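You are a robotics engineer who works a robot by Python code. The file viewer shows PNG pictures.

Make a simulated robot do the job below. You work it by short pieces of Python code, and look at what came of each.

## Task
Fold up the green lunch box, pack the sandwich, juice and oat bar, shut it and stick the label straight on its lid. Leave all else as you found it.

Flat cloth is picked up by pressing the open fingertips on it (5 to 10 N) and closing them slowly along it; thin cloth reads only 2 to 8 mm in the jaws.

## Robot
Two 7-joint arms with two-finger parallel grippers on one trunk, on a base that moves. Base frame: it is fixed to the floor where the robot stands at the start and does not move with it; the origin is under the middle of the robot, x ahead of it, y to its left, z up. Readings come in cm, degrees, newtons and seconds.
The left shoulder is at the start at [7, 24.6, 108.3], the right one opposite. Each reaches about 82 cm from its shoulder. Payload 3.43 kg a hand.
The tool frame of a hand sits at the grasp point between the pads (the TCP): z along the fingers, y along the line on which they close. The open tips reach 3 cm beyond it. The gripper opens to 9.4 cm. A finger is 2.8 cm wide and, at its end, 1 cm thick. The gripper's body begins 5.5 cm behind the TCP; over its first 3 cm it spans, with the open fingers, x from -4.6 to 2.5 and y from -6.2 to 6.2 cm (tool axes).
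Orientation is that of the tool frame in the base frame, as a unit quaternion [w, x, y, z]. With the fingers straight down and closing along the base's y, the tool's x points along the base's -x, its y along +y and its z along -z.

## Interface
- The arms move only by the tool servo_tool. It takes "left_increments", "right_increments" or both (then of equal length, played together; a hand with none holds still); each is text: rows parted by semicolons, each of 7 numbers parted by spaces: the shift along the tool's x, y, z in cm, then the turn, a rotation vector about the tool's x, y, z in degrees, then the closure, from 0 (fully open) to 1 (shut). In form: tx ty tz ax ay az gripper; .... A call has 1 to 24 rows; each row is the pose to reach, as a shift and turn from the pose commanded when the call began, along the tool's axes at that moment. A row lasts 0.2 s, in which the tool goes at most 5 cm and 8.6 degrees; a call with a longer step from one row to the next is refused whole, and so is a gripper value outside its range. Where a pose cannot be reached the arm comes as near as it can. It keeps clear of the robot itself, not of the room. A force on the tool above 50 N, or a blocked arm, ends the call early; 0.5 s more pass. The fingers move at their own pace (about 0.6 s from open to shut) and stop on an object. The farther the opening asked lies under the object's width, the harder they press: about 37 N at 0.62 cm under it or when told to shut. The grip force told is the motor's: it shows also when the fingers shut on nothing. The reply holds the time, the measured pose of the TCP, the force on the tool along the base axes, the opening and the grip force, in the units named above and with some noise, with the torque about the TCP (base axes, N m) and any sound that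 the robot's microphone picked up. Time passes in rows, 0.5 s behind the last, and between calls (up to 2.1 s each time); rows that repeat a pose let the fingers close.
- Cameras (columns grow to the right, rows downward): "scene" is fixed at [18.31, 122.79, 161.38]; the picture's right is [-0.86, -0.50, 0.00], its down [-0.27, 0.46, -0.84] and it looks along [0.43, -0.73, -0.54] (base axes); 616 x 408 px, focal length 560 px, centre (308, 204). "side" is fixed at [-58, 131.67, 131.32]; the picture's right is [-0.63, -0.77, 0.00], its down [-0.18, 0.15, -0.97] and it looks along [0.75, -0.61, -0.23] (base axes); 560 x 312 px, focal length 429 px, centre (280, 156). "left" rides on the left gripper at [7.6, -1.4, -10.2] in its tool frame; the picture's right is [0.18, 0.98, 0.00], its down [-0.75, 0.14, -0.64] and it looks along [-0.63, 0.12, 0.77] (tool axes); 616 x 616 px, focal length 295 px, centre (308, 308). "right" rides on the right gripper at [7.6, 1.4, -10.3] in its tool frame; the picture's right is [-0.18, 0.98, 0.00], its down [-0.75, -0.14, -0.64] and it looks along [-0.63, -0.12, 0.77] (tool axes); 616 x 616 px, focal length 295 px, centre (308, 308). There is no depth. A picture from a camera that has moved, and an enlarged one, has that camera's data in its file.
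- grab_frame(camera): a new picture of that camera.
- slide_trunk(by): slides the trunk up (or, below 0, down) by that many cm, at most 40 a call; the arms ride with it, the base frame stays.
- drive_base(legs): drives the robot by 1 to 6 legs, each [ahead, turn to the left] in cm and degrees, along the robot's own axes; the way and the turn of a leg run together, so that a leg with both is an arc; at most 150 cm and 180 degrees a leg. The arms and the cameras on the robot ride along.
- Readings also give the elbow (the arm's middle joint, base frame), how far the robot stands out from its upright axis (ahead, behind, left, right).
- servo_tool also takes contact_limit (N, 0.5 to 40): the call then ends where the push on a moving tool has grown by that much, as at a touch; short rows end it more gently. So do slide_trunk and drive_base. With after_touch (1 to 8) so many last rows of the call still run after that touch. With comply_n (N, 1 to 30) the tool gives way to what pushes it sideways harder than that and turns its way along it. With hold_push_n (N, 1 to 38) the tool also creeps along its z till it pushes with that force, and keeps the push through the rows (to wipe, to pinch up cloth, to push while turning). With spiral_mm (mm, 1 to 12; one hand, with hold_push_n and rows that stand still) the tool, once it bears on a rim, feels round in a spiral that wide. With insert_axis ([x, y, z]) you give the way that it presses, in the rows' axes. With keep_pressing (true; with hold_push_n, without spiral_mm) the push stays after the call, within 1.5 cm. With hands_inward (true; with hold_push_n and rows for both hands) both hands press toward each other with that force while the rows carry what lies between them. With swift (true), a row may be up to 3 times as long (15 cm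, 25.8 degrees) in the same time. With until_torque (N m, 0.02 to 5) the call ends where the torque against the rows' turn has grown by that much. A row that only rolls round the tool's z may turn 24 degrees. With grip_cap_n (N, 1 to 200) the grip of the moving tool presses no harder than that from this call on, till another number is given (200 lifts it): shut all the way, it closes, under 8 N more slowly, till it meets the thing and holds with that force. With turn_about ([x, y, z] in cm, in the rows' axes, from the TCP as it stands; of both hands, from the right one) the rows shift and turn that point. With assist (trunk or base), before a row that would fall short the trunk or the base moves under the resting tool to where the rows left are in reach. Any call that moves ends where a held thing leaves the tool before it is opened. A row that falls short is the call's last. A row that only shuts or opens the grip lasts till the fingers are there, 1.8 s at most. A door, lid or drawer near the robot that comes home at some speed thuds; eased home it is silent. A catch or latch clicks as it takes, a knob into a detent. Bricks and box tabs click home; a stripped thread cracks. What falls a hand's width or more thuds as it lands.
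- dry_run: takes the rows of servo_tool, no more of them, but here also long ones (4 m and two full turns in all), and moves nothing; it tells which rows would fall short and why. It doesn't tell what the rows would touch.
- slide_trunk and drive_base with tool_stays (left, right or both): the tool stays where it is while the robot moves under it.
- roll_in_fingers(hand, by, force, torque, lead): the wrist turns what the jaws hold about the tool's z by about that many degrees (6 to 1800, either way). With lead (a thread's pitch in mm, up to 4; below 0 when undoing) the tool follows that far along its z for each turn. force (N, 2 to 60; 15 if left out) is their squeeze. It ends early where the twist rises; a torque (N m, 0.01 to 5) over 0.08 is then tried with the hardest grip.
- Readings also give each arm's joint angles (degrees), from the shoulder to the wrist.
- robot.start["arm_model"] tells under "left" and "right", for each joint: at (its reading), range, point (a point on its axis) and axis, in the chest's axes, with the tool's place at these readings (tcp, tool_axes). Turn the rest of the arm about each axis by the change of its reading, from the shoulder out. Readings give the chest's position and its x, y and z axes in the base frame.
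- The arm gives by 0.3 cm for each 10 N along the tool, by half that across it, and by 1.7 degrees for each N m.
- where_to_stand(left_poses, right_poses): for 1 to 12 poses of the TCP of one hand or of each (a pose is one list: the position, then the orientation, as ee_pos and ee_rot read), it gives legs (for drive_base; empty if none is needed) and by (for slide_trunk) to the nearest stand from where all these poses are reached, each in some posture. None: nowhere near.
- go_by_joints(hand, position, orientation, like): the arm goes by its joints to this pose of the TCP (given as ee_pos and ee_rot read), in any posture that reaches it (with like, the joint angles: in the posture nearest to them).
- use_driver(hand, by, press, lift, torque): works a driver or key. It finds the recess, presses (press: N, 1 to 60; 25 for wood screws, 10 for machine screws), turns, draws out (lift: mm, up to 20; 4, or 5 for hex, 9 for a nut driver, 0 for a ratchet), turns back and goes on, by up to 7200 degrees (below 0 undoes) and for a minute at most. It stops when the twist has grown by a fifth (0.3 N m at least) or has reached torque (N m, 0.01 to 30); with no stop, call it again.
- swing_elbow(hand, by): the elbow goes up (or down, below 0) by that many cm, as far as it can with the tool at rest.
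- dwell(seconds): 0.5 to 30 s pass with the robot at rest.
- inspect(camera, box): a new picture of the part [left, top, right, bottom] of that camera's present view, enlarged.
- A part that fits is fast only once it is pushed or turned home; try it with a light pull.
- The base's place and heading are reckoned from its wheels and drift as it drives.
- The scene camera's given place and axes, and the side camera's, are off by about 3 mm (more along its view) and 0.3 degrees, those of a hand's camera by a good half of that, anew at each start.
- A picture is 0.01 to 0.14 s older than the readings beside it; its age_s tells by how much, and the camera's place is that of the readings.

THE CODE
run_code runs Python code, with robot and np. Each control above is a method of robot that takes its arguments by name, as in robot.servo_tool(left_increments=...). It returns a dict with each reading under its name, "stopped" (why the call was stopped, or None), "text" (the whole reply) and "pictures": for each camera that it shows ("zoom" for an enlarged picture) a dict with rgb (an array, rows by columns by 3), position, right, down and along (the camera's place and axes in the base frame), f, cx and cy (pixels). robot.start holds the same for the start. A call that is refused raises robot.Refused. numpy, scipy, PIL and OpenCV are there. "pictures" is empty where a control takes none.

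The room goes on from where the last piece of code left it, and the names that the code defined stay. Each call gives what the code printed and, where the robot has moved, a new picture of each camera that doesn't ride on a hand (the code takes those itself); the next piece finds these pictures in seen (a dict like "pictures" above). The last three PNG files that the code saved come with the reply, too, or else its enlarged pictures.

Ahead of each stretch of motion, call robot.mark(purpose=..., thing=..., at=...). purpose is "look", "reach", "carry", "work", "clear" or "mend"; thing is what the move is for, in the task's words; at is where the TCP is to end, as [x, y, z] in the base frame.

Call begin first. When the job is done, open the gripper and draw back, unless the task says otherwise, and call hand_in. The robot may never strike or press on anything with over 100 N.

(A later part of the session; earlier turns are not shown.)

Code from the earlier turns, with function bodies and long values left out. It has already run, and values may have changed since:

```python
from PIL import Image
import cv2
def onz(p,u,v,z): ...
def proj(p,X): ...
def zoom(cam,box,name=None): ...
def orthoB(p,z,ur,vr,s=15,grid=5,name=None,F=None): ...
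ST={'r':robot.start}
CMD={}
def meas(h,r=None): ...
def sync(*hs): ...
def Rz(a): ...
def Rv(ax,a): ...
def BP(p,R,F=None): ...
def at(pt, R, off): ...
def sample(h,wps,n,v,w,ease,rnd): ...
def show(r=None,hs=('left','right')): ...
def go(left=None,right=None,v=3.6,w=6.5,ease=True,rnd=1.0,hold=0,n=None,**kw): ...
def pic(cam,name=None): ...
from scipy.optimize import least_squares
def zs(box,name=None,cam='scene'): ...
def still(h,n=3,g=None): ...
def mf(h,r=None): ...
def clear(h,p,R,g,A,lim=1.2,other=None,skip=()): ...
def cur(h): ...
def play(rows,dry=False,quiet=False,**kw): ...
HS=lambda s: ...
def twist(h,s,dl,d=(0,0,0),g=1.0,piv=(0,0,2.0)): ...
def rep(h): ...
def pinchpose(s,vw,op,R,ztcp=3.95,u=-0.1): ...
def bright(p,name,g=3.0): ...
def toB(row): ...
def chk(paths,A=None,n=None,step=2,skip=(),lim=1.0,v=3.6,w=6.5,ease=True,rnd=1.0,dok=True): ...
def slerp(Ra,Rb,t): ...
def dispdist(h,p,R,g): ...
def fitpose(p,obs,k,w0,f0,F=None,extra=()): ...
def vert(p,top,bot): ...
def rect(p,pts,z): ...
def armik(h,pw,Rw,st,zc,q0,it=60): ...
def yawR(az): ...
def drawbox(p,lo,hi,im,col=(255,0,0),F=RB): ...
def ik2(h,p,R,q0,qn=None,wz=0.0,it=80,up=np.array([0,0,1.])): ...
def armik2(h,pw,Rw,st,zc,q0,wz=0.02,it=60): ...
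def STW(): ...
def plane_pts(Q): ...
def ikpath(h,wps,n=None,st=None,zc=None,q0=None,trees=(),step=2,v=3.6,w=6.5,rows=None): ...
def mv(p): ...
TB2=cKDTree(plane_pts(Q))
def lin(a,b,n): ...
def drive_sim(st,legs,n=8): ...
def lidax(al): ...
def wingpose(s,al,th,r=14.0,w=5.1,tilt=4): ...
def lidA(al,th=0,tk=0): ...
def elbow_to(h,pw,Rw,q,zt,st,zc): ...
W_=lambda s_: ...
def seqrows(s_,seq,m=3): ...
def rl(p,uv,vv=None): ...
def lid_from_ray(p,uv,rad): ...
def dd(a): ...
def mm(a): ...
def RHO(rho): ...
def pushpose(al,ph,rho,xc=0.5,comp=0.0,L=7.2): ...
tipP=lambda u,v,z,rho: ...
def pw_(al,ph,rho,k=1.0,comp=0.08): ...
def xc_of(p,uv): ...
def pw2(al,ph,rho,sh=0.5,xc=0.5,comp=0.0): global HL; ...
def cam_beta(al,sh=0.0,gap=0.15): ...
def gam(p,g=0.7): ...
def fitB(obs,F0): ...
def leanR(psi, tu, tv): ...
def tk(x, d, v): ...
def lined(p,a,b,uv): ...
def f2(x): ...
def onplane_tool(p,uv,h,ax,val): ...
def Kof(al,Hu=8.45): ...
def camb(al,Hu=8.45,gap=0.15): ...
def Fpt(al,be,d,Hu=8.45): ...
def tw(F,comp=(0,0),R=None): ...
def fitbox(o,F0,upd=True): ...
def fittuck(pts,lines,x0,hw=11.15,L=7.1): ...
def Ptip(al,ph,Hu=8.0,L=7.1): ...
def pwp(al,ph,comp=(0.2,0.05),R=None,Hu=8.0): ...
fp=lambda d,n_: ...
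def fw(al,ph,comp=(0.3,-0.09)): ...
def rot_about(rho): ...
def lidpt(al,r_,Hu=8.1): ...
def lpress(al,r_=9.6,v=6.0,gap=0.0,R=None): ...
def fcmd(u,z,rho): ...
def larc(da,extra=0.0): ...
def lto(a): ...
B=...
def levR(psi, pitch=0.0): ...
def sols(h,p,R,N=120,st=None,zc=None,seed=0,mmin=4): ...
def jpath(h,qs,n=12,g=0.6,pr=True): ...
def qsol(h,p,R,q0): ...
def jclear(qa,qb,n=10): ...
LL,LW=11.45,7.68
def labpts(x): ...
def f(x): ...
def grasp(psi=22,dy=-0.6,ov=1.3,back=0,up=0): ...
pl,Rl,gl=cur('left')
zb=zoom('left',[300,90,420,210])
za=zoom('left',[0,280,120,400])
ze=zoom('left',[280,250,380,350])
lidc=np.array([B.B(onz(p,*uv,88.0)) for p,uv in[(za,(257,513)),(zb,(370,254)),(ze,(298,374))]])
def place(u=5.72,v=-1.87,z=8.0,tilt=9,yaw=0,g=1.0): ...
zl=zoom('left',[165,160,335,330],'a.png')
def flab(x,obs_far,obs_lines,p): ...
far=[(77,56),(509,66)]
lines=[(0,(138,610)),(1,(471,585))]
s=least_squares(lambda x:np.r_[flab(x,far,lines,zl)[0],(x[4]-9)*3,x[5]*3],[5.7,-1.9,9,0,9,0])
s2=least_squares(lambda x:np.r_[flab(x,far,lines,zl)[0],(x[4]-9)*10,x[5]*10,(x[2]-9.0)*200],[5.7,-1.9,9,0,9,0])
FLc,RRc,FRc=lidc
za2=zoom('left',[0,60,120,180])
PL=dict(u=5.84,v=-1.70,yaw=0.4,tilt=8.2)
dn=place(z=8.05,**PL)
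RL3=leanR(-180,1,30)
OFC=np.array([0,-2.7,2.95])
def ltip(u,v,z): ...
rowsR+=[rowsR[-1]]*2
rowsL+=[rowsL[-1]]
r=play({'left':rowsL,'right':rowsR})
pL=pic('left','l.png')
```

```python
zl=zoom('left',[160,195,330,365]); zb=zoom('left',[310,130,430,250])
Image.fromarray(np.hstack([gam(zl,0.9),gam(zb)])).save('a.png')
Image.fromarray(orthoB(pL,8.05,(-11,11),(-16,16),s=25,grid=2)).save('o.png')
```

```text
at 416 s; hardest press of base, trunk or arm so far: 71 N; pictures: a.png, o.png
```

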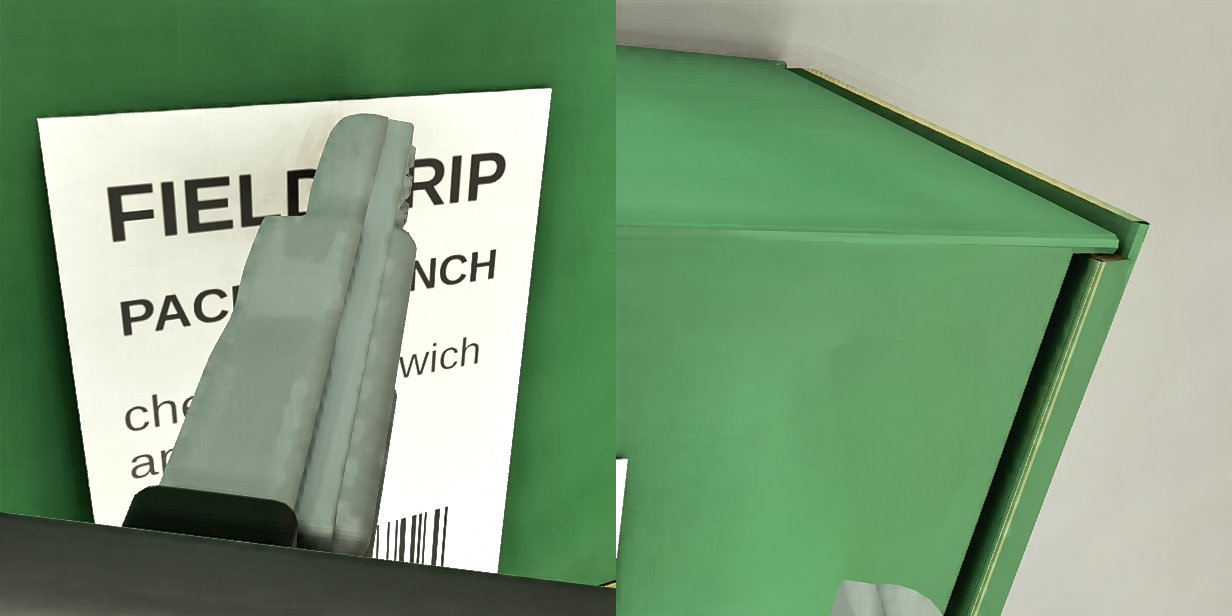

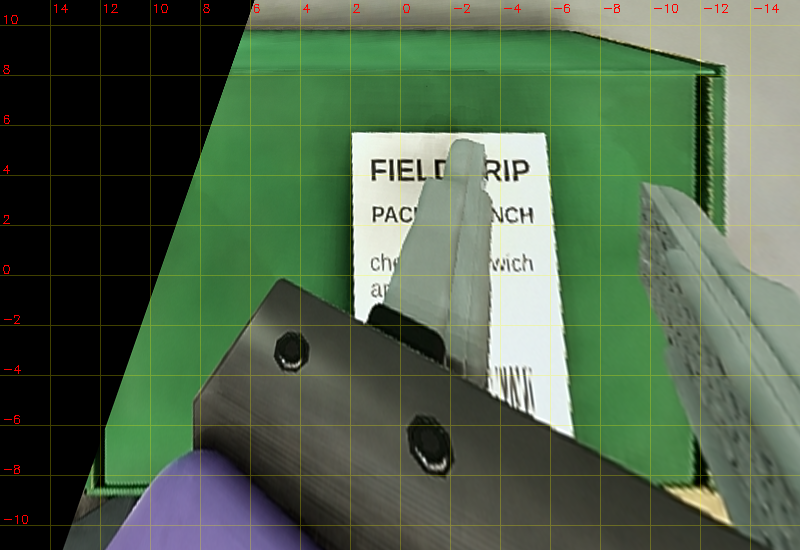

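```python
w_=[ltip(4.9,-1.6,8.2)]
robot.mark(purpose='work',thing='label (press its far end on the lid)',at=w_[0][0].round(1).tolist())
r=go(left=w_,n=7,ease=False,contact_limit=4,rnd=0.05)
show(r,['right']); print([l for l in r['text'].split('\n') if 'ound' in l or 'lick' in l])
P,R_=meas('left'); print(B.B(P+R_.apply(OFC)))
pL=pic('left','l.png'); zr=zoom('right',[220,130,400,310],'r.png')
```

```text
L box [ 4.81 -2.59 12.47] z [ 0.01 -0.5  -0.87] y [-0.01 -0.87  0.5 ] F [ 0.14 -0.03  1.6 ] open 3.8 gf 0.1 err [0. 0. 0.] q [ 107.  -20.    6.   59. -149.   47.  -17.]
STOPPED stopped in row 7 (left hand): the force on the tool changed by as much as was asked; the commanded pose now lies on the row's line, as far along as the tool got
R box [-6.83 -3.48  9.95] z [ 0.92  0.38 -0.13] y [0.14 0.   0.99] F [ 0.54 -1.33 -0.3 ] open 0.0 gf 10.3 err [ 0.06 -0.01  0.07] q [ 63.  43.  61. 109. -73.  67.  20.]
STOPPED stopped in row 7 (left hand): the force on the tool changed by as much as was asked; the commanded pose now lies on the row's line, as far along as the tool got
[]
[ 4.88 -1.73  8.57]
at 418 s; hardest press of base, trunk or arm so far: 71 N; pictures: scene, side, l.png, r.png
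```

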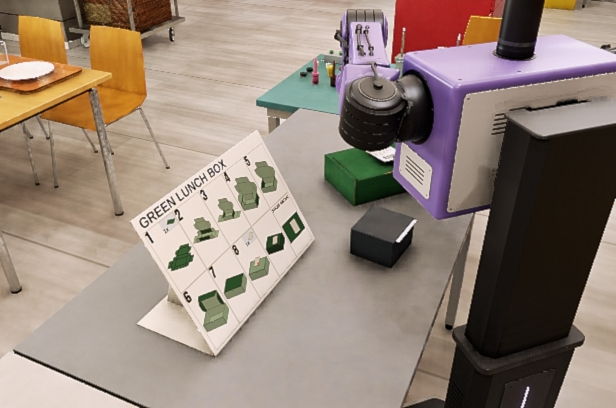

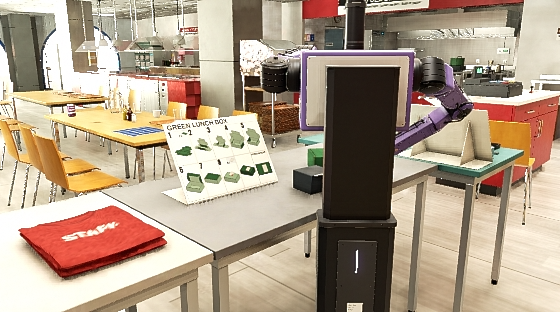

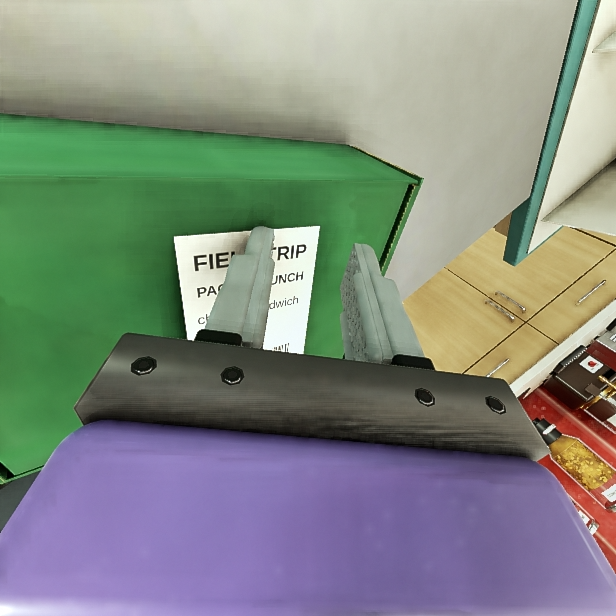

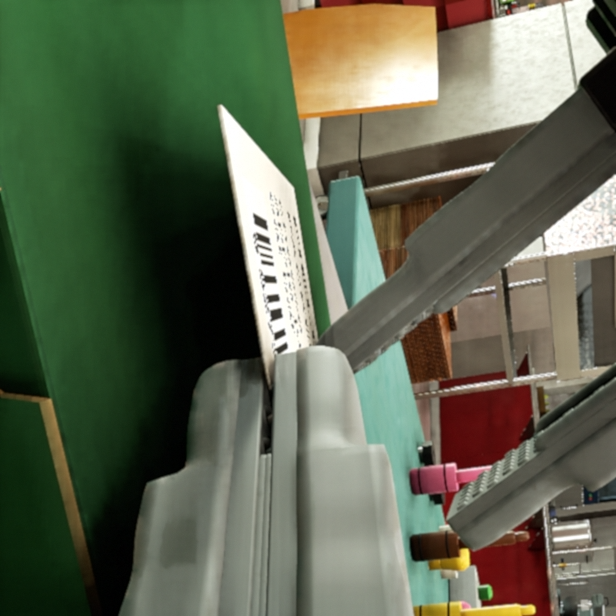

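```python
sync()
pl_,Rl_=CMD['left']; pl_=pl_+[0,0,-0.05]; pr_,Rr_=CMD['right']
dzL=[0.08,0.12,0.12,0.12,0.12,0.12,0.13,0.16,0.28,0.42,0.5,0.5,0.5]
yR=[0,0.1,0.25,0.3,0.3,0.3,0.3,0.3,0.3,0.3,0.35,0.35,0.35]; zR=[0,0,0,0,0.1,0.5,1.0,1.7,2.5,3.4,4.2,4.2,4.2]; gR=[1,0.925]+[0.925]*11
rowsL=[(pl_-[0,0,d_],Rl_,gl) for d_ in dzL]; rowsR=[(pr_+Rr_.apply([0,y_,-z_]),Rr_,g_) for y_,z_,g_ in zip(yR,zR,gR)]
robot.mark(purpose='clear',thing='label',at=rowsR[-1][0].round(1).tolist())
r=play({'left':rowsL,'right':rowsR})
print([l for l in r['text'].split('\n') if 'ound' in l or 'lick' in l])
P,R_=meas('left'); print(B.B(P+R_.apply(OFC)))
pL=pic('left','l.png'); zr=zoom('right',[200,130,400,330],'r.png'); z1=zs([345,135,405,180],'z1.png')
```

```text
L box [ 4.81 -2.4  12.11] z [ 0.01 -0.5  -0.87] y [-0.01 -0.87  0.5 ] F [-2.06  1.26  3.4 ] open 3.78 gf 0.0 err [-0.01  0.19  0.19] q [ 106.  -20.    6.   58. -149.   47.  -17.]
R box [-10.64  -5.14  10.75] z [ 0.92  0.38 -0.13] y [0.14 0.   0.99] F [-0.17  0.25  0.3 ] open 0.82 gf 0.0 err [-0.02 -0.06 -0.1 ] q [ 63.  49.  59. 116. -77.  70.  18.]
  >> left_mean force: [-0.88, 1.48, 4.64]
  >> right_mean force: [-0.33, 0.03, 0.28]
[]
[ 4.86 -1.54  8.21]
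at 421 s; hardest press of base, trunk or arm so far: 71 N; pictures: scene, side, l.png, r.png, z1.png
```

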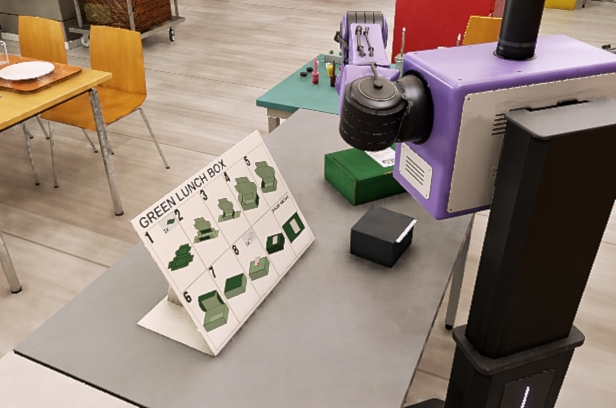

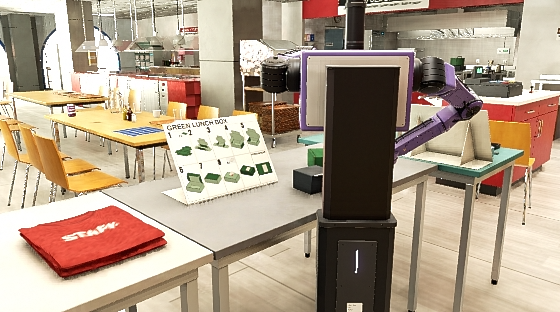

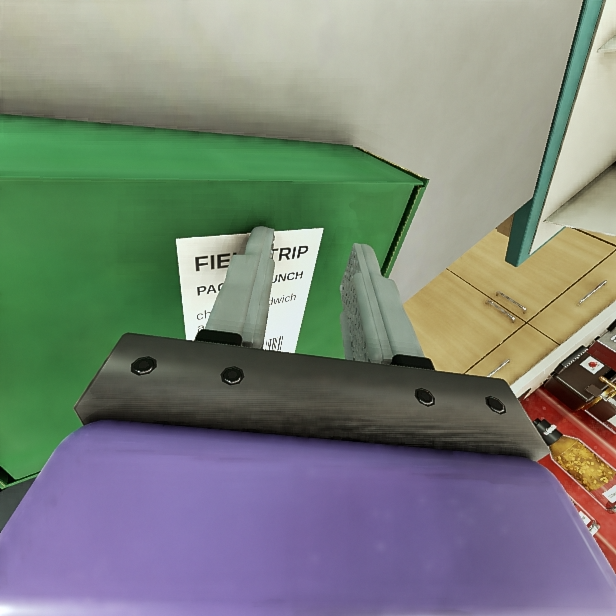

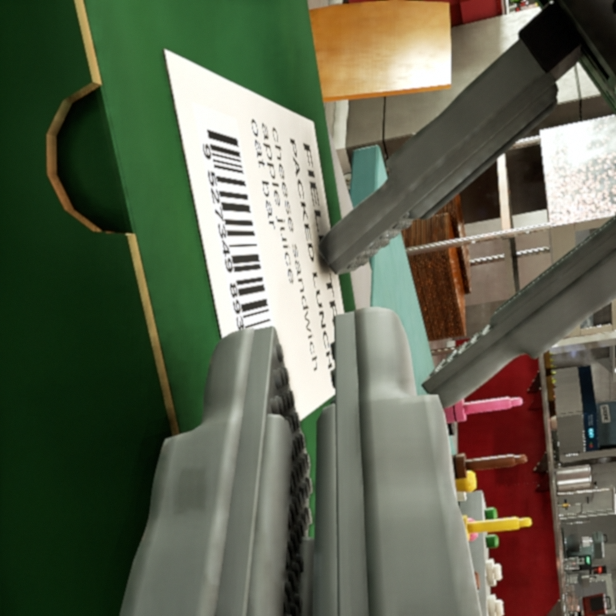

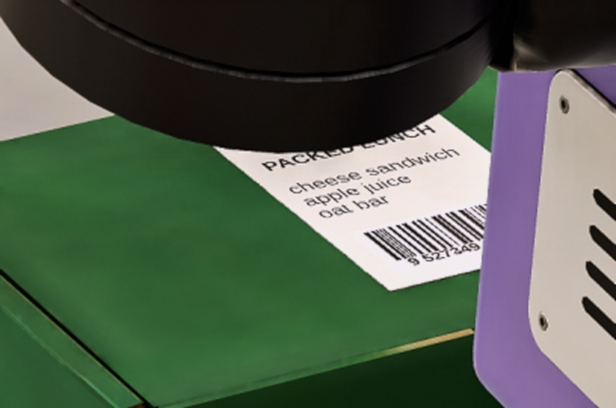

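```python
axv=[float(round(v_,3)) for v_ in CMD['left'][1].inv().apply([0,0,-1])]; print(axv)
robot.mark(purpose='work',thing='label (press it on)',at=(CMD['left'][0]-[0,0,0.4]).round(1).tolist())
try:
    r=play({'left':still('left',6)},hold_push_n=12,insert_axis=axv)
except robot.Refused as e:
    print('refused',e); r=go(left=[(CMD['left'][0]-[0,0,0.42],CMD['left'][1],gl)],n=2,hold=3)
print([l for l in r['text'].split('\n') if 'ound' in l or 'lick' in l or 'push' in l])
P,R_=meas('left'); print(B.B(P+R_.apply(OFC)),mf('left'))
zr=zoom('right',[200,130,400,330],'r.png')
```

```text
[-0.017, -0.5, 0.866]
L box [ 4.82 -2.49 12.07] z [ 0.01 -0.5  -0.87] y [-0.01 -0.87  0.5 ] F [-2.28  0.51 12.3 ] open 3.76 gf 0.0 err [0. 0. 0.] q [ 106.  -20.    5.   58. -149.   47.  -17.]
  >> left_mean force: [-1.01, 1.78, 9.36]
  >> right_mean force: [-0.14, -0.14, 0.19]
[]
[ 4.88 -1.63  8.17] [-1.83  0.91  9.36]
at 423 s; hardest press of base, trunk or arm so far: 71 N; pictures: scene, side, r.png
```

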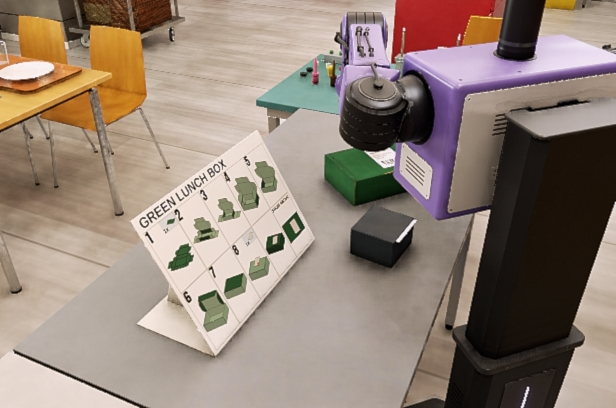

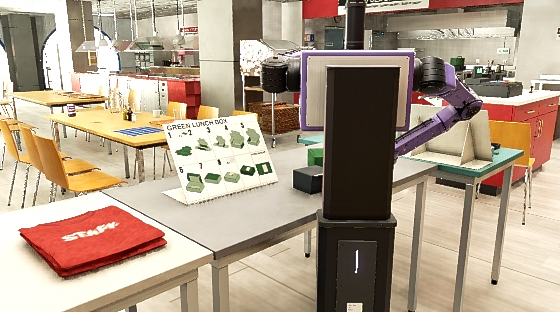

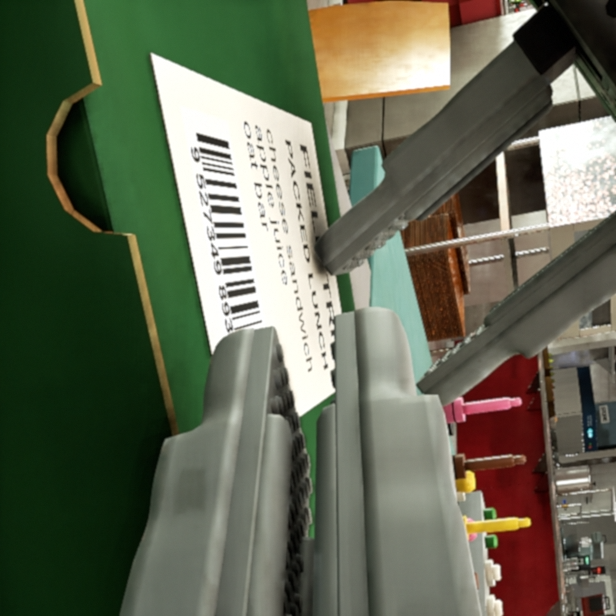

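```python
pl_,Rl_=CMD['left']; du=Rz(B.a).apply([-1,0,0])
wL_=[(pl_+[0,0,1.1]+0.2*du,Rl_,gl),(pl_+[0,0,1.1]+4.3*du,Rl_,gl),(pl_+[0,0,0.85]+4.9*du,Rl_,gl)]
pr,Rr,gr=cur('right'); wR_=[(*BP(pr+[-2.5,-1.2,0.8],Rr),0.7),(*BP([-17,-9,14],Rr),0.0)]
print(dispdist('right',*toB(wR_[-1]))); go(left=wL_,right=wR_,n=7,dry=True)
robot.mark(purpose='work',thing='label (press it on)',at=(pl_+4.9*du-[0,0,0.2]).round(1).tolist())
r=go(left=wL_,right=wR_,n=7,rnd=0.4)
P,R_=meas('left'); print(B.B(P+R_.apply(OFC)))
r=play({'left':still('left',8)},hold_push_n=12,insert_axis=axv)
P,R_=meas('left'); print(B.B(P+R_.apply(OFC)),mf('left'))
pL=pic('left','l.png'); pR=pic('right','r.png')
```

```text
14.638679648362848
DRY 7 every row is in reach
L box [-0.1  -2.38 12.37] z [ 0.02 -0.5  -0.87] y [-0.01 -0.87  0.5 ] F [ 0.31 -0.28 -0.6 ] open 3.79 gf 0.0 err [-0.02  0.12 -0.55] q [ 115.  -20.   12.   75. -142.   37.  -21.]
R box [-16.84  -9.    13.87] z [ 0.91  0.38 -0.14] y [0.15 0.   0.99] F [ 0.03 -0.22 -0.5 ] open 9.44 gf 0.1 err [ 0.16 -0.   -0.13] q [ 65.  64.  53. 130. -85.  69.  17.]
[-0.03 -1.51  8.47]
L box [-0.11 -2.43 11.96] z [ 0.02 -0.5  -0.87] y [-0.01 -0.87  0.5 ] F [-1.08 -0.73 12.8 ] open 3.73 gf 0.0 err [0. 0. 0.] q [ 114.  -20.   12.   74. -142.   36.  -21.]
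  >> left_mean force: [-0.91, 0.55, 8.9]
  >> right_mean force: [0.01, 0.07, 0.07]
[-0.03 -1.57  8.06] [-1.06 -0.05  8.9 ]
at 427 s; hardest press of base, trunk or arm so far: 71 N; pictures: scene, side, l.png, r.png
```

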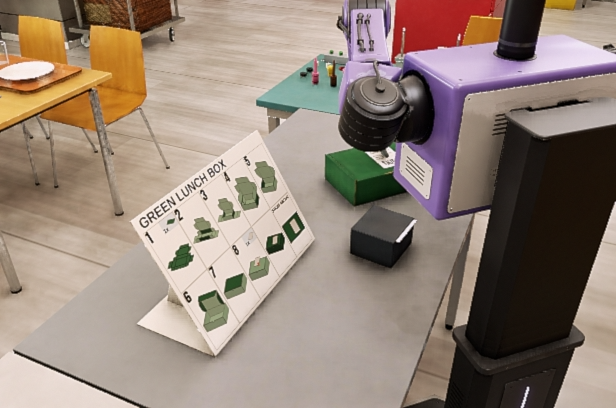

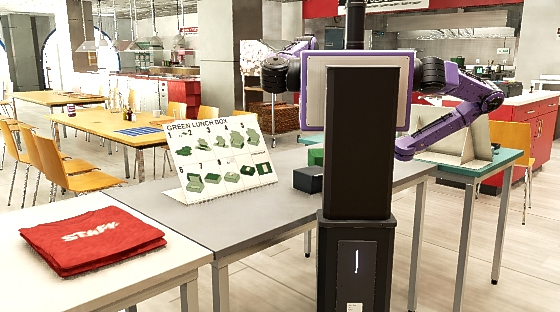

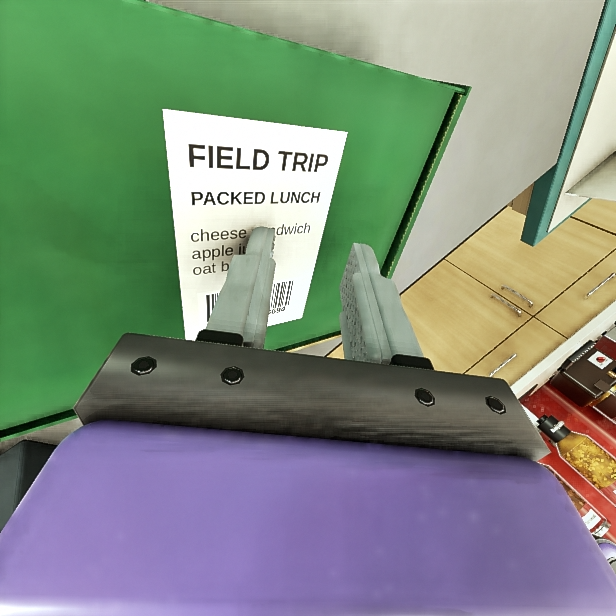

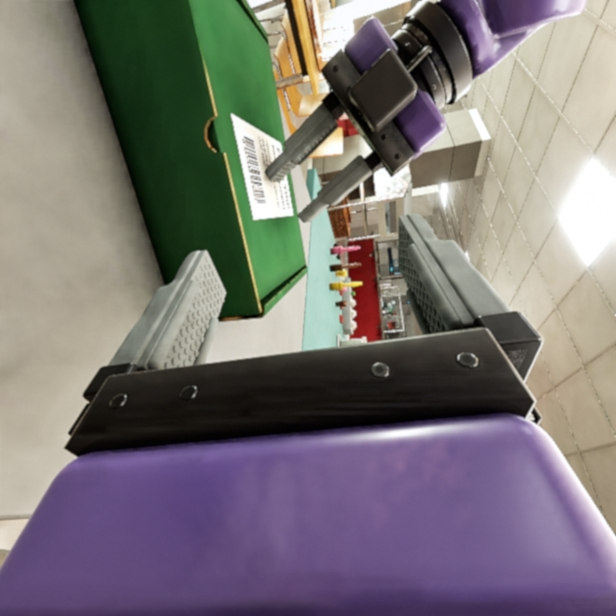

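```python
z_a=zoom('left',[140,60,490,410]); rA=zoom('right',[190,90,330,230])
r=play({'left':still('left',2)+still('left',2)},hold_push_n=3,insert_axis=axv,quiet=True); print(np.array(r['left_force'])@B.R)
pl_,Rl_=CMD['left']
r=play({'left':[(pl_+d_*du,Rl_,gl) for d_ in(0.2,0.4,0.6,0.7)]}); 
P,R_=meas('left'); print(B.B(P+R_.apply(OFC)))
z_b=zoom('left',[140,60,490,410]); rB=zoom('right',[190,90,330,230])
a=orthoB(z_a,8.0,(-9,9.5),(-14,4),s=32,grid=2); b=orthoB(z_b,8.0,(-9,9.5),(-14,4),s=32,grid=2)
Image.fromarray(np.hstack([a,b])).save('o.png'); Image.fromarray(np.hstack([gam(rA),gam(rB)])).save('b.png')
```

```text
[-0.78  0.08  3.2 ]
L box [-0.54 -2.38 11.99] z [ 0.02 -0.5  -0.87] y [-0.01 -0.87  0.5 ] F [2.09 2.26 5.3 ] open 3.79 gf 0.0 err [0.23 0.26 0.09] q [ 115.  -20.   12.   76. -140.   35.  -22.]
[-0.45 -1.51  8.09]
at 429 s; hardest press of base, trunk or arm so far: 71 N; pictures: scene, side, o.png, b.png
```

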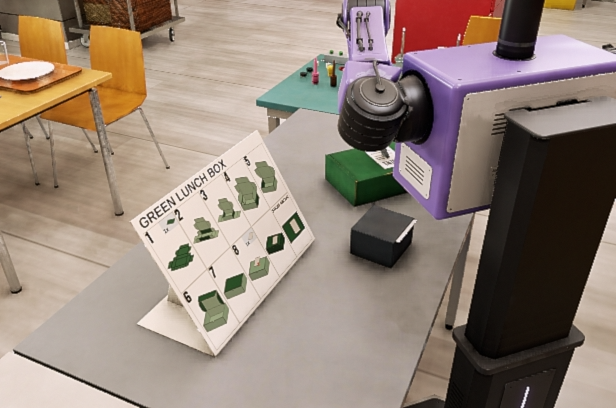

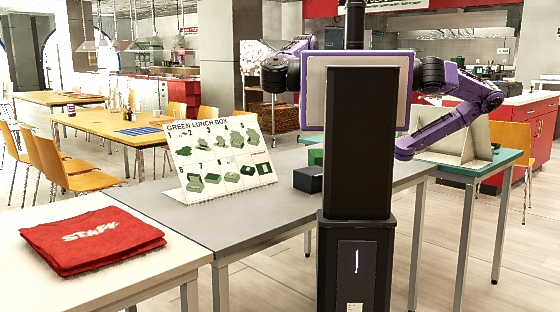

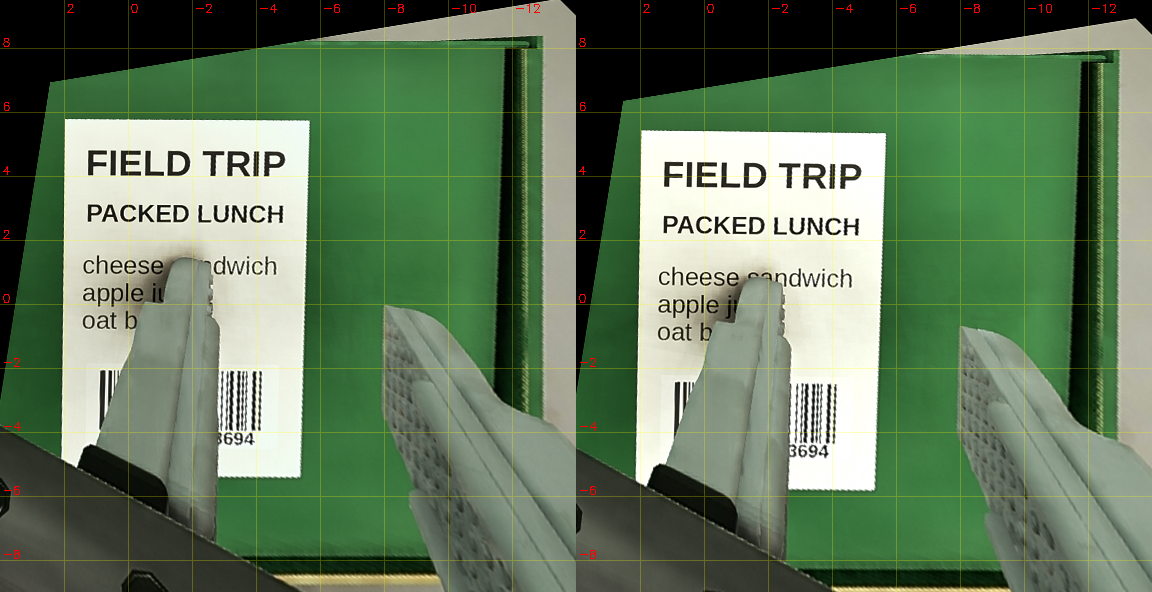

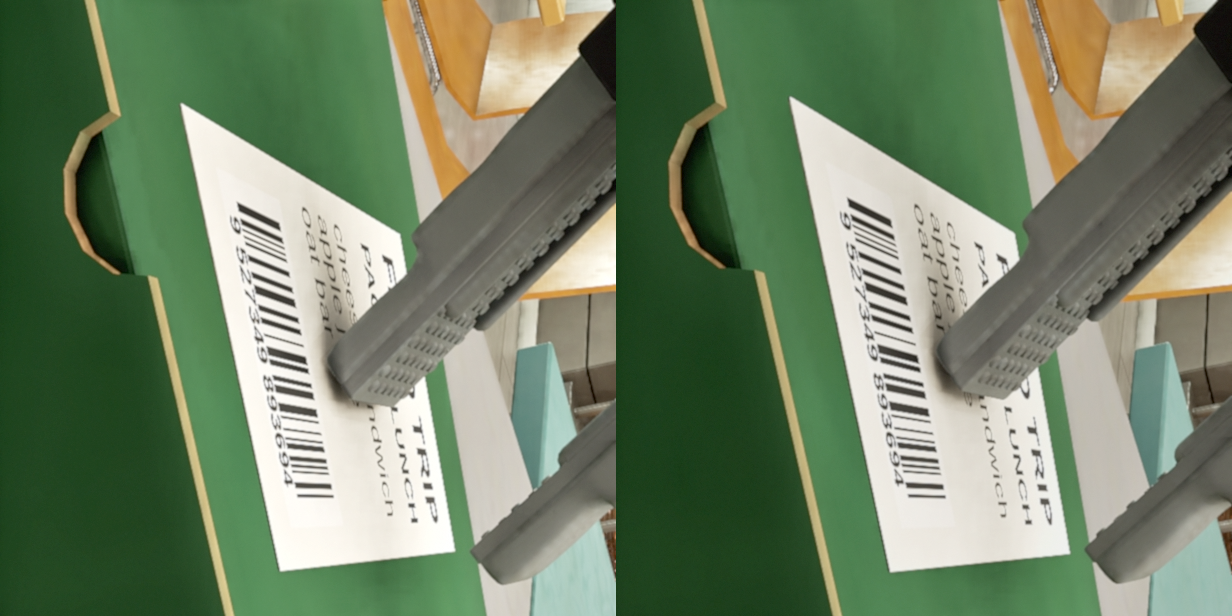

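```python
pl_,Rl_=CMD['left']
wL_=[(pl_+[0,0,0.8]+0.1*du,Rl_,gl),(pl_+[0,0,0.8]+3.2*du,Rl_,gl),(pl_+[0,0,0.45]+3.7*du,Rl_,gl)]
robot.mark(purpose='work',thing='label (press it on)',at=(pl_+3.7*du-[0,0,0.1]).round(1).tolist())
r=go(left=wL_,n=5,rnd=0.3,quiet=True)
r=play({'left':still('left',7)},hold_push_n=12,insert_axis=axv)
P,R_=meas('left'); print(B.B(P+R_.apply(OFC)),mf('left'))
pL=pic('left','l.png'); rB=zoom('right',[150,60,350,330],'r.png')
```

```text
L box [-4.44 -2.42 11.72] z [ 0.02 -0.5  -0.87] y [-0.01 -0.87  0.5 ] F [ 0.77  1.   13.1 ] open 3.72 gf 0.0 err [0. 0. 0.] q [ 119.  -18.   17.   86. -135.   28.  -24.]
  >> left_mean force: [0.27, 0.21, 8.41]
  >> right_mean force: [0.12, -0.04, 0.12]
[-4.36 -1.54  7.82] [0.11 0.33 8.41]
at 432 s; hardest press of base, trunk or arm so far: 71 N; pictures: scene, side, l.png, r.png
```

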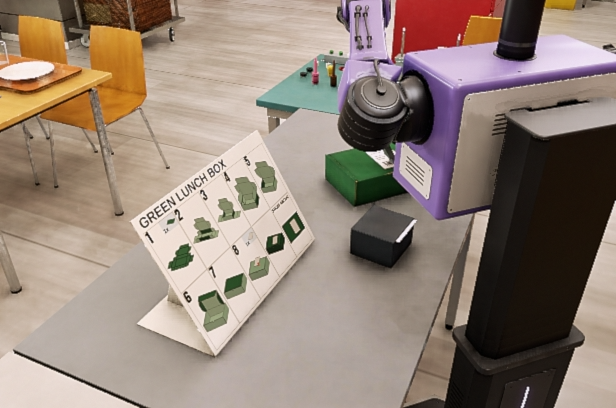

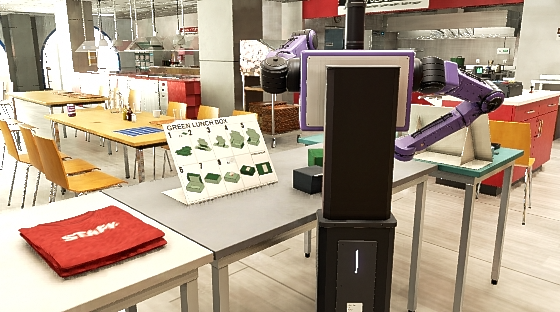

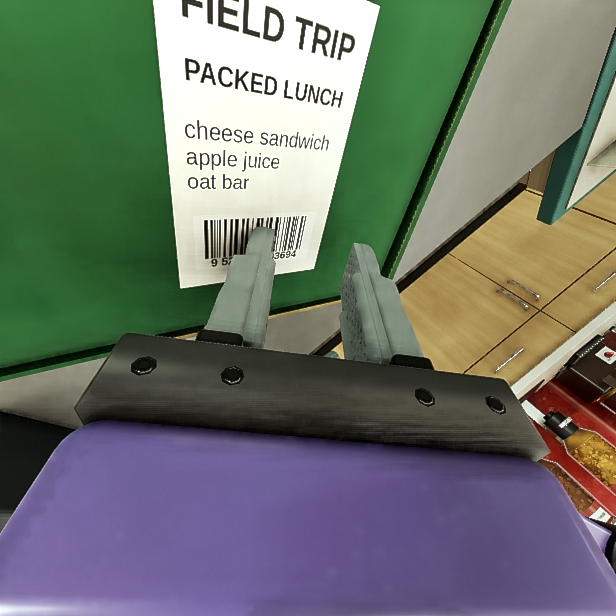

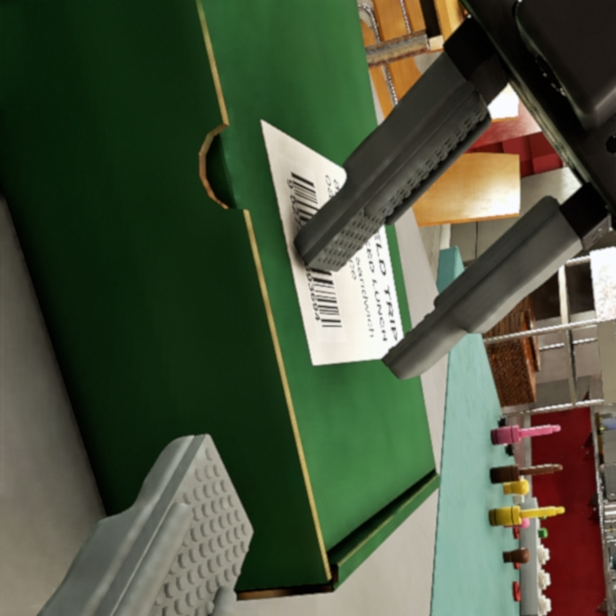

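```python
pl,Rl,gl=cur('left')
wL_=[(*BP(pl+[0.2,0.3,3.0],Rl),gl),(*BP([2.0,6.0,24.0],leanR(-180,1,26)),0.0)]
go(left=wL_,dry=True)
robot.mark(purpose='clear',thing='green lunch box',at=wL_[-1][0].round(1).tolist())
r=go(left=wL_,n=7,hold=1)
print([l for l in r['text'].split('\n') if 'ound' in l or 'lick' in l])
pL=pic('left','l.png'); rB=zoom('right',[60,0,340,330],'r.png'); z1=zs([315,130,415,215],'z1.png')
```

```text
DRY 5 every row is in reach
L box [ 2.02  5.96 23.5 ] z [ 0.01 -0.45 -0.9 ] y [-0.01 -0.9   0.45] F [-0.36 -0.36  0.5 ] open 9.38 gf 0.1 err [ 0.02 -0.04 -0.5 ] q [ 134.  -14.    7.   86. -149.   51.  -24.]
[]
at 434 s; hardest press of base, trunk or arm so far: 71 N; pictures: scene, side, l.png, r.png, z1.png
```

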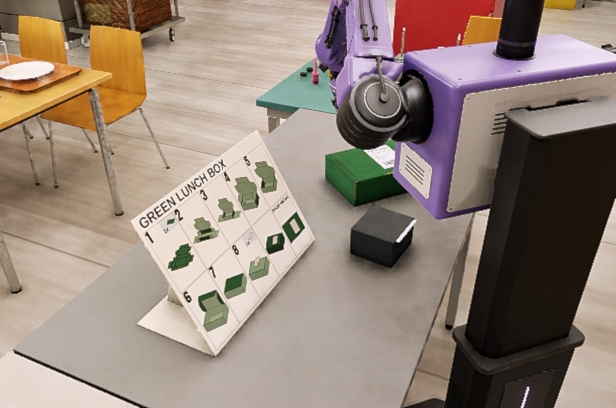

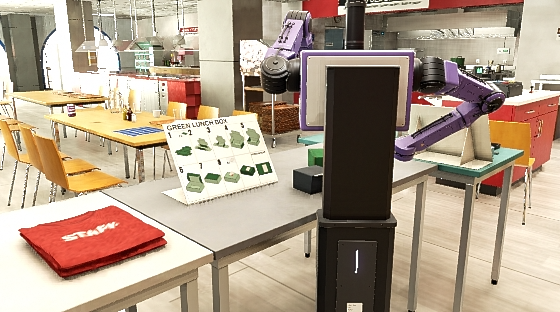

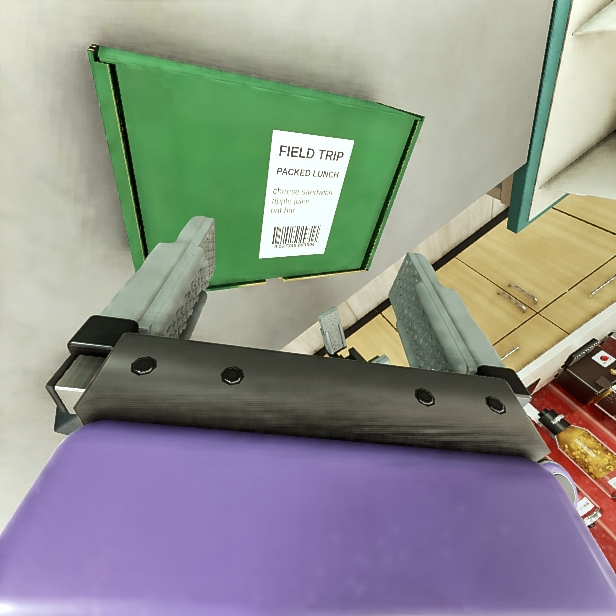

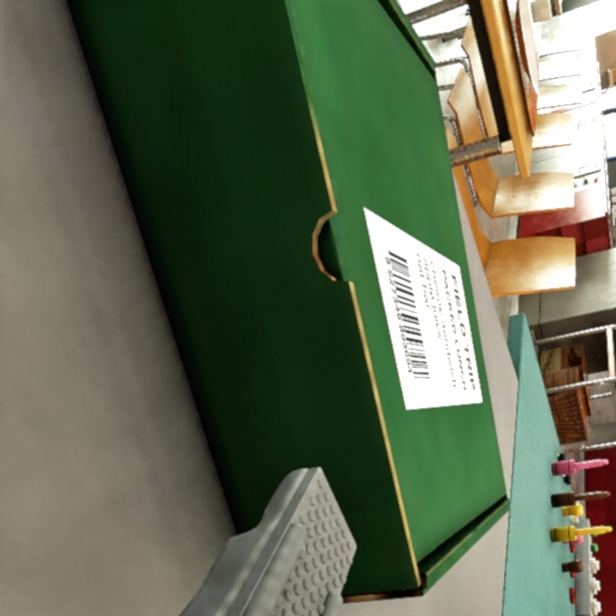

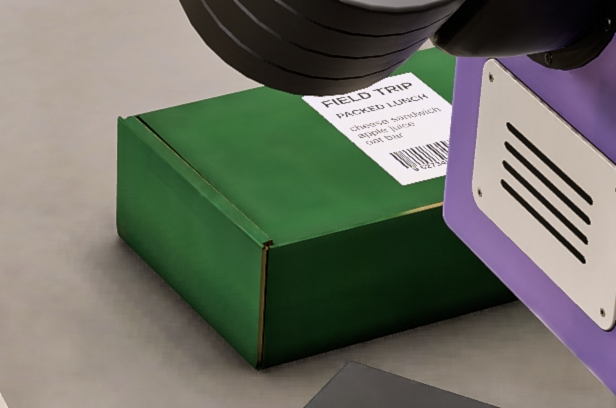

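```python
z_a=zoom('left',[75,0,435,360])
r=robot.dwell(seconds=5); ST['r']=r
z_b=zoom('left',[75,0,435,360])
a=orthoB(z_b,7.85,(-11,11),(-15.5,15.5),s=36,grid=2); Image.fromarray(a).save('o.png')
# label rectangle from the top view
t=orthoB(z_b,7.85,(-11,11),(-15.5,15.5),s=36,grid=0); m=((t.min(2)>190)&(np.arange(t.shape[1])[None]>400)&(np.arange(t.shape[1])[None]<850)&(np.arange(t.shape[0])[:,None]>140)&(np.arange(t.shape[0])[:,None]<660)).astype(np.uint8)
cs,_=cv2.findContours(m,cv2.RETR_EXTERNAL,cv2.CHAIN_APPROX_NONE); (cx,cy),(w_,h_),an=cv2.minAreaRect(max(cs,key=cv2.contourArea)); print('label centre u %.2f v %.2f size %.2f %.2f angle %.2f'%(11-cy/36,15.5-cx/36,w_/36,h_/36,an))
print('change in 5 s',np.abs(cv2.GaussianBlur(np.asarray(z_a['rgb']).astype(float),(0,0),2)-cv2.GaussianBlur(np.asarray(z_b['rgb']).astype(float),(0,0),2)).mean())
S0=robot.start['pictures']; s1=pic('scene'); s2=pic('side')
Image.fromarray(np.hstack([np.asarray(S0['scene']['rgb']),np.asarray(s1['rgb'])]).astype(np.uint8)).save('a.png')
Image.fromarray(np.hstack([np.asarray(S0['side']['rgb']),np.asarray(s2['rgb'])]).astype(np.uint8)).save('b.png')
print([l for l in r['text'].split('\n') if 'hardest' in l or 'stops' in l or 'opening' in l or 'ound' in l])
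```

```text
label centre u -0.36 v -1.88 size 7.69 11.39 angle 1.20
change in 5 s 2.967072295410469
['left_opening: 9.38', 'right_opening: 9.44', 'hardest press of base, trunk or arm so far: 71 N', 'stops so far: 3, the hardest at 55 N']
at 439 s; hardest press of base, trunk or arm so far: 71 N; pictures: scene, side, o.png, a.png, b.png
```

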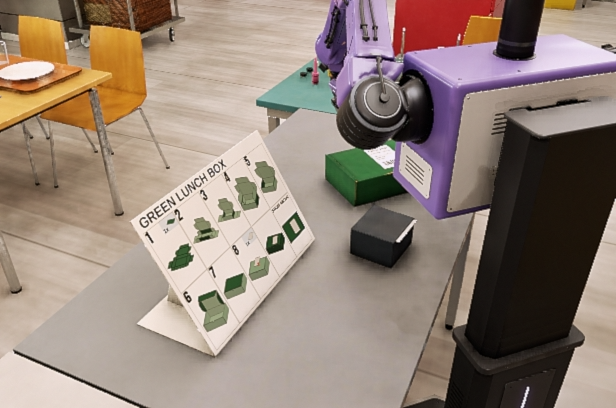

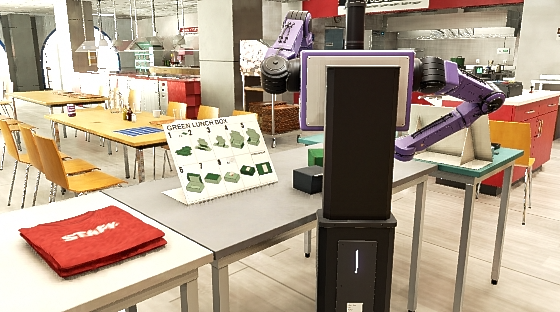

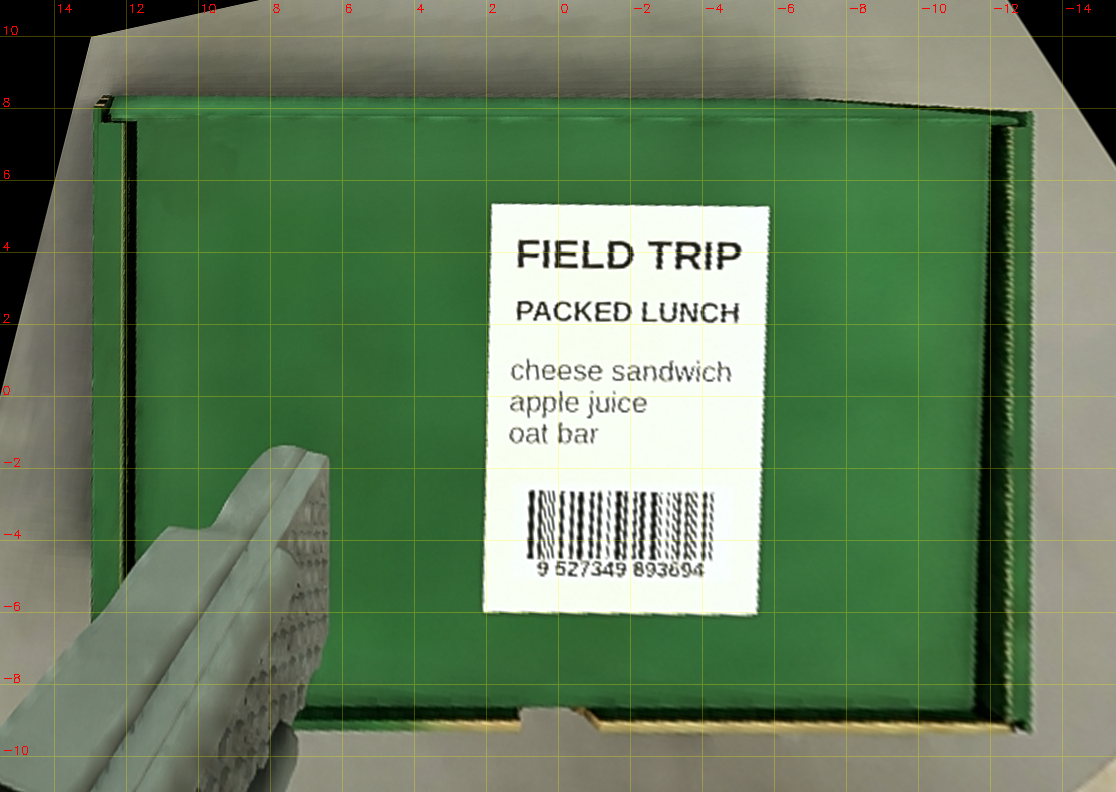

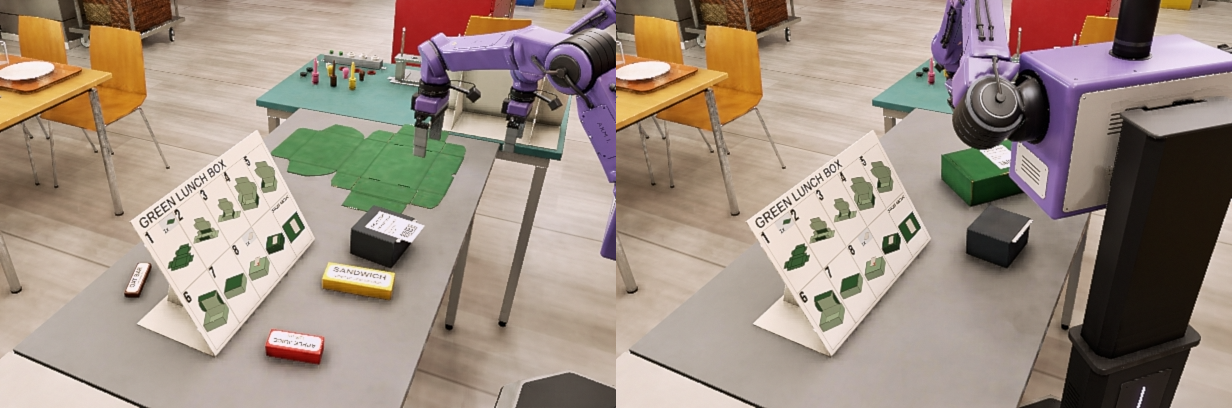

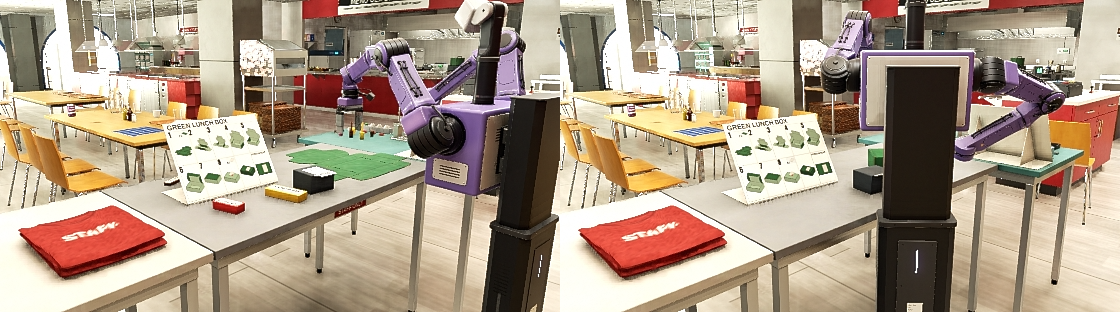

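```python
pr,Rr,gr=cur('right'); wR_=[(*BP([-22,-13,16],Rr),0.0)]
ikpath('right',wR_,step=2,trees=[TB2]); d_=go(right=wR_,dry=True)
if 'every row is in reach' in d_['text']:
    robot.mark(purpose='clear',thing='green lunch box',at=wR_[0][0].round(1).tolist())
    r=go(right=wR_,n=4)
pL=pic('left','l.png')
```

```text
0 [50.1 -6.2 95. ] e0.0/0.0 mg10(j4) q [ 63.  72.  52. 134. -90.  66.  19.] el [ 11. -20. 118.] arm/hand ['45.6/48.9']
1 [46.9 -6.5 96. ] e0.0/0.0 mg6(j4) q [ 64.  81.  49. 138. -96.  63.  23.] el [  7. -18. 120.] arm/hand ['48.2/48.8']
DRY 2 every row is in reach
R box [-21.94 -13.08  15.99] z [ 0.91  0.38 -0.14] y [0.15 0.   0.99] F [ 0.67  0.09 -1.2 ] open 9.44 gf 0.1 err [ 0.06 -0.08 -0.01] q [ 64.  81.  48. 138. -96.  64.  22.]
at 441 s; hardest press of base, trunk or arm so far: 71 N; pictures: scene, side, l.png
```

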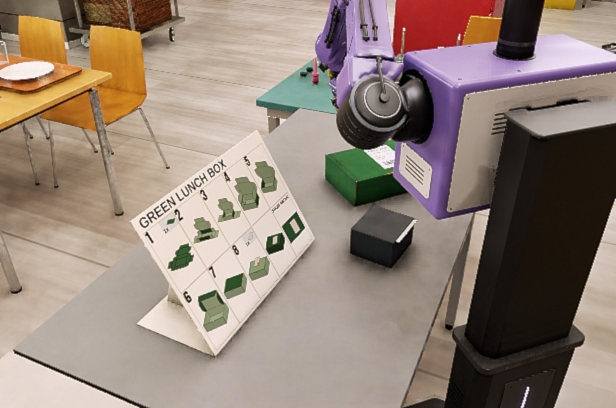

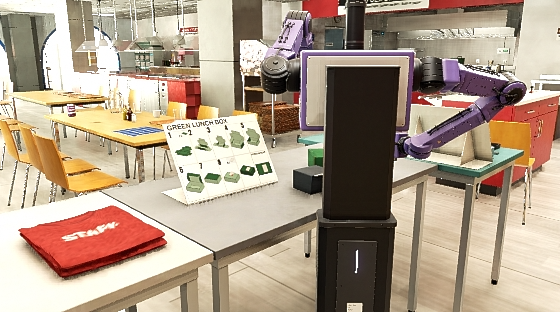

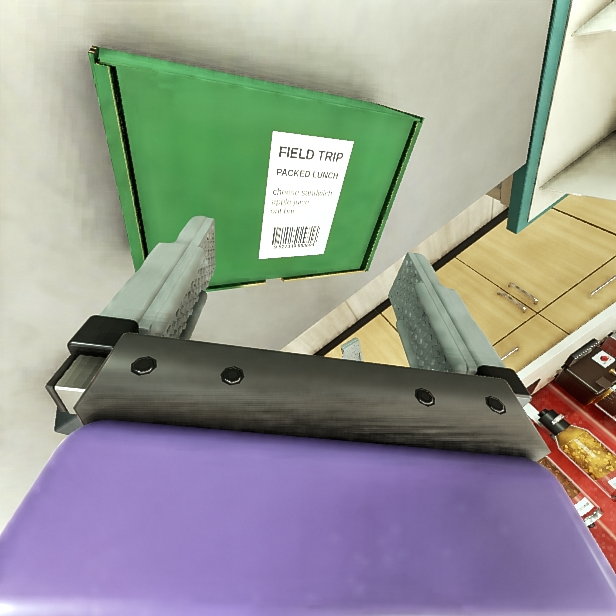

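Request:
hand_in()

```text
Handed in.
```

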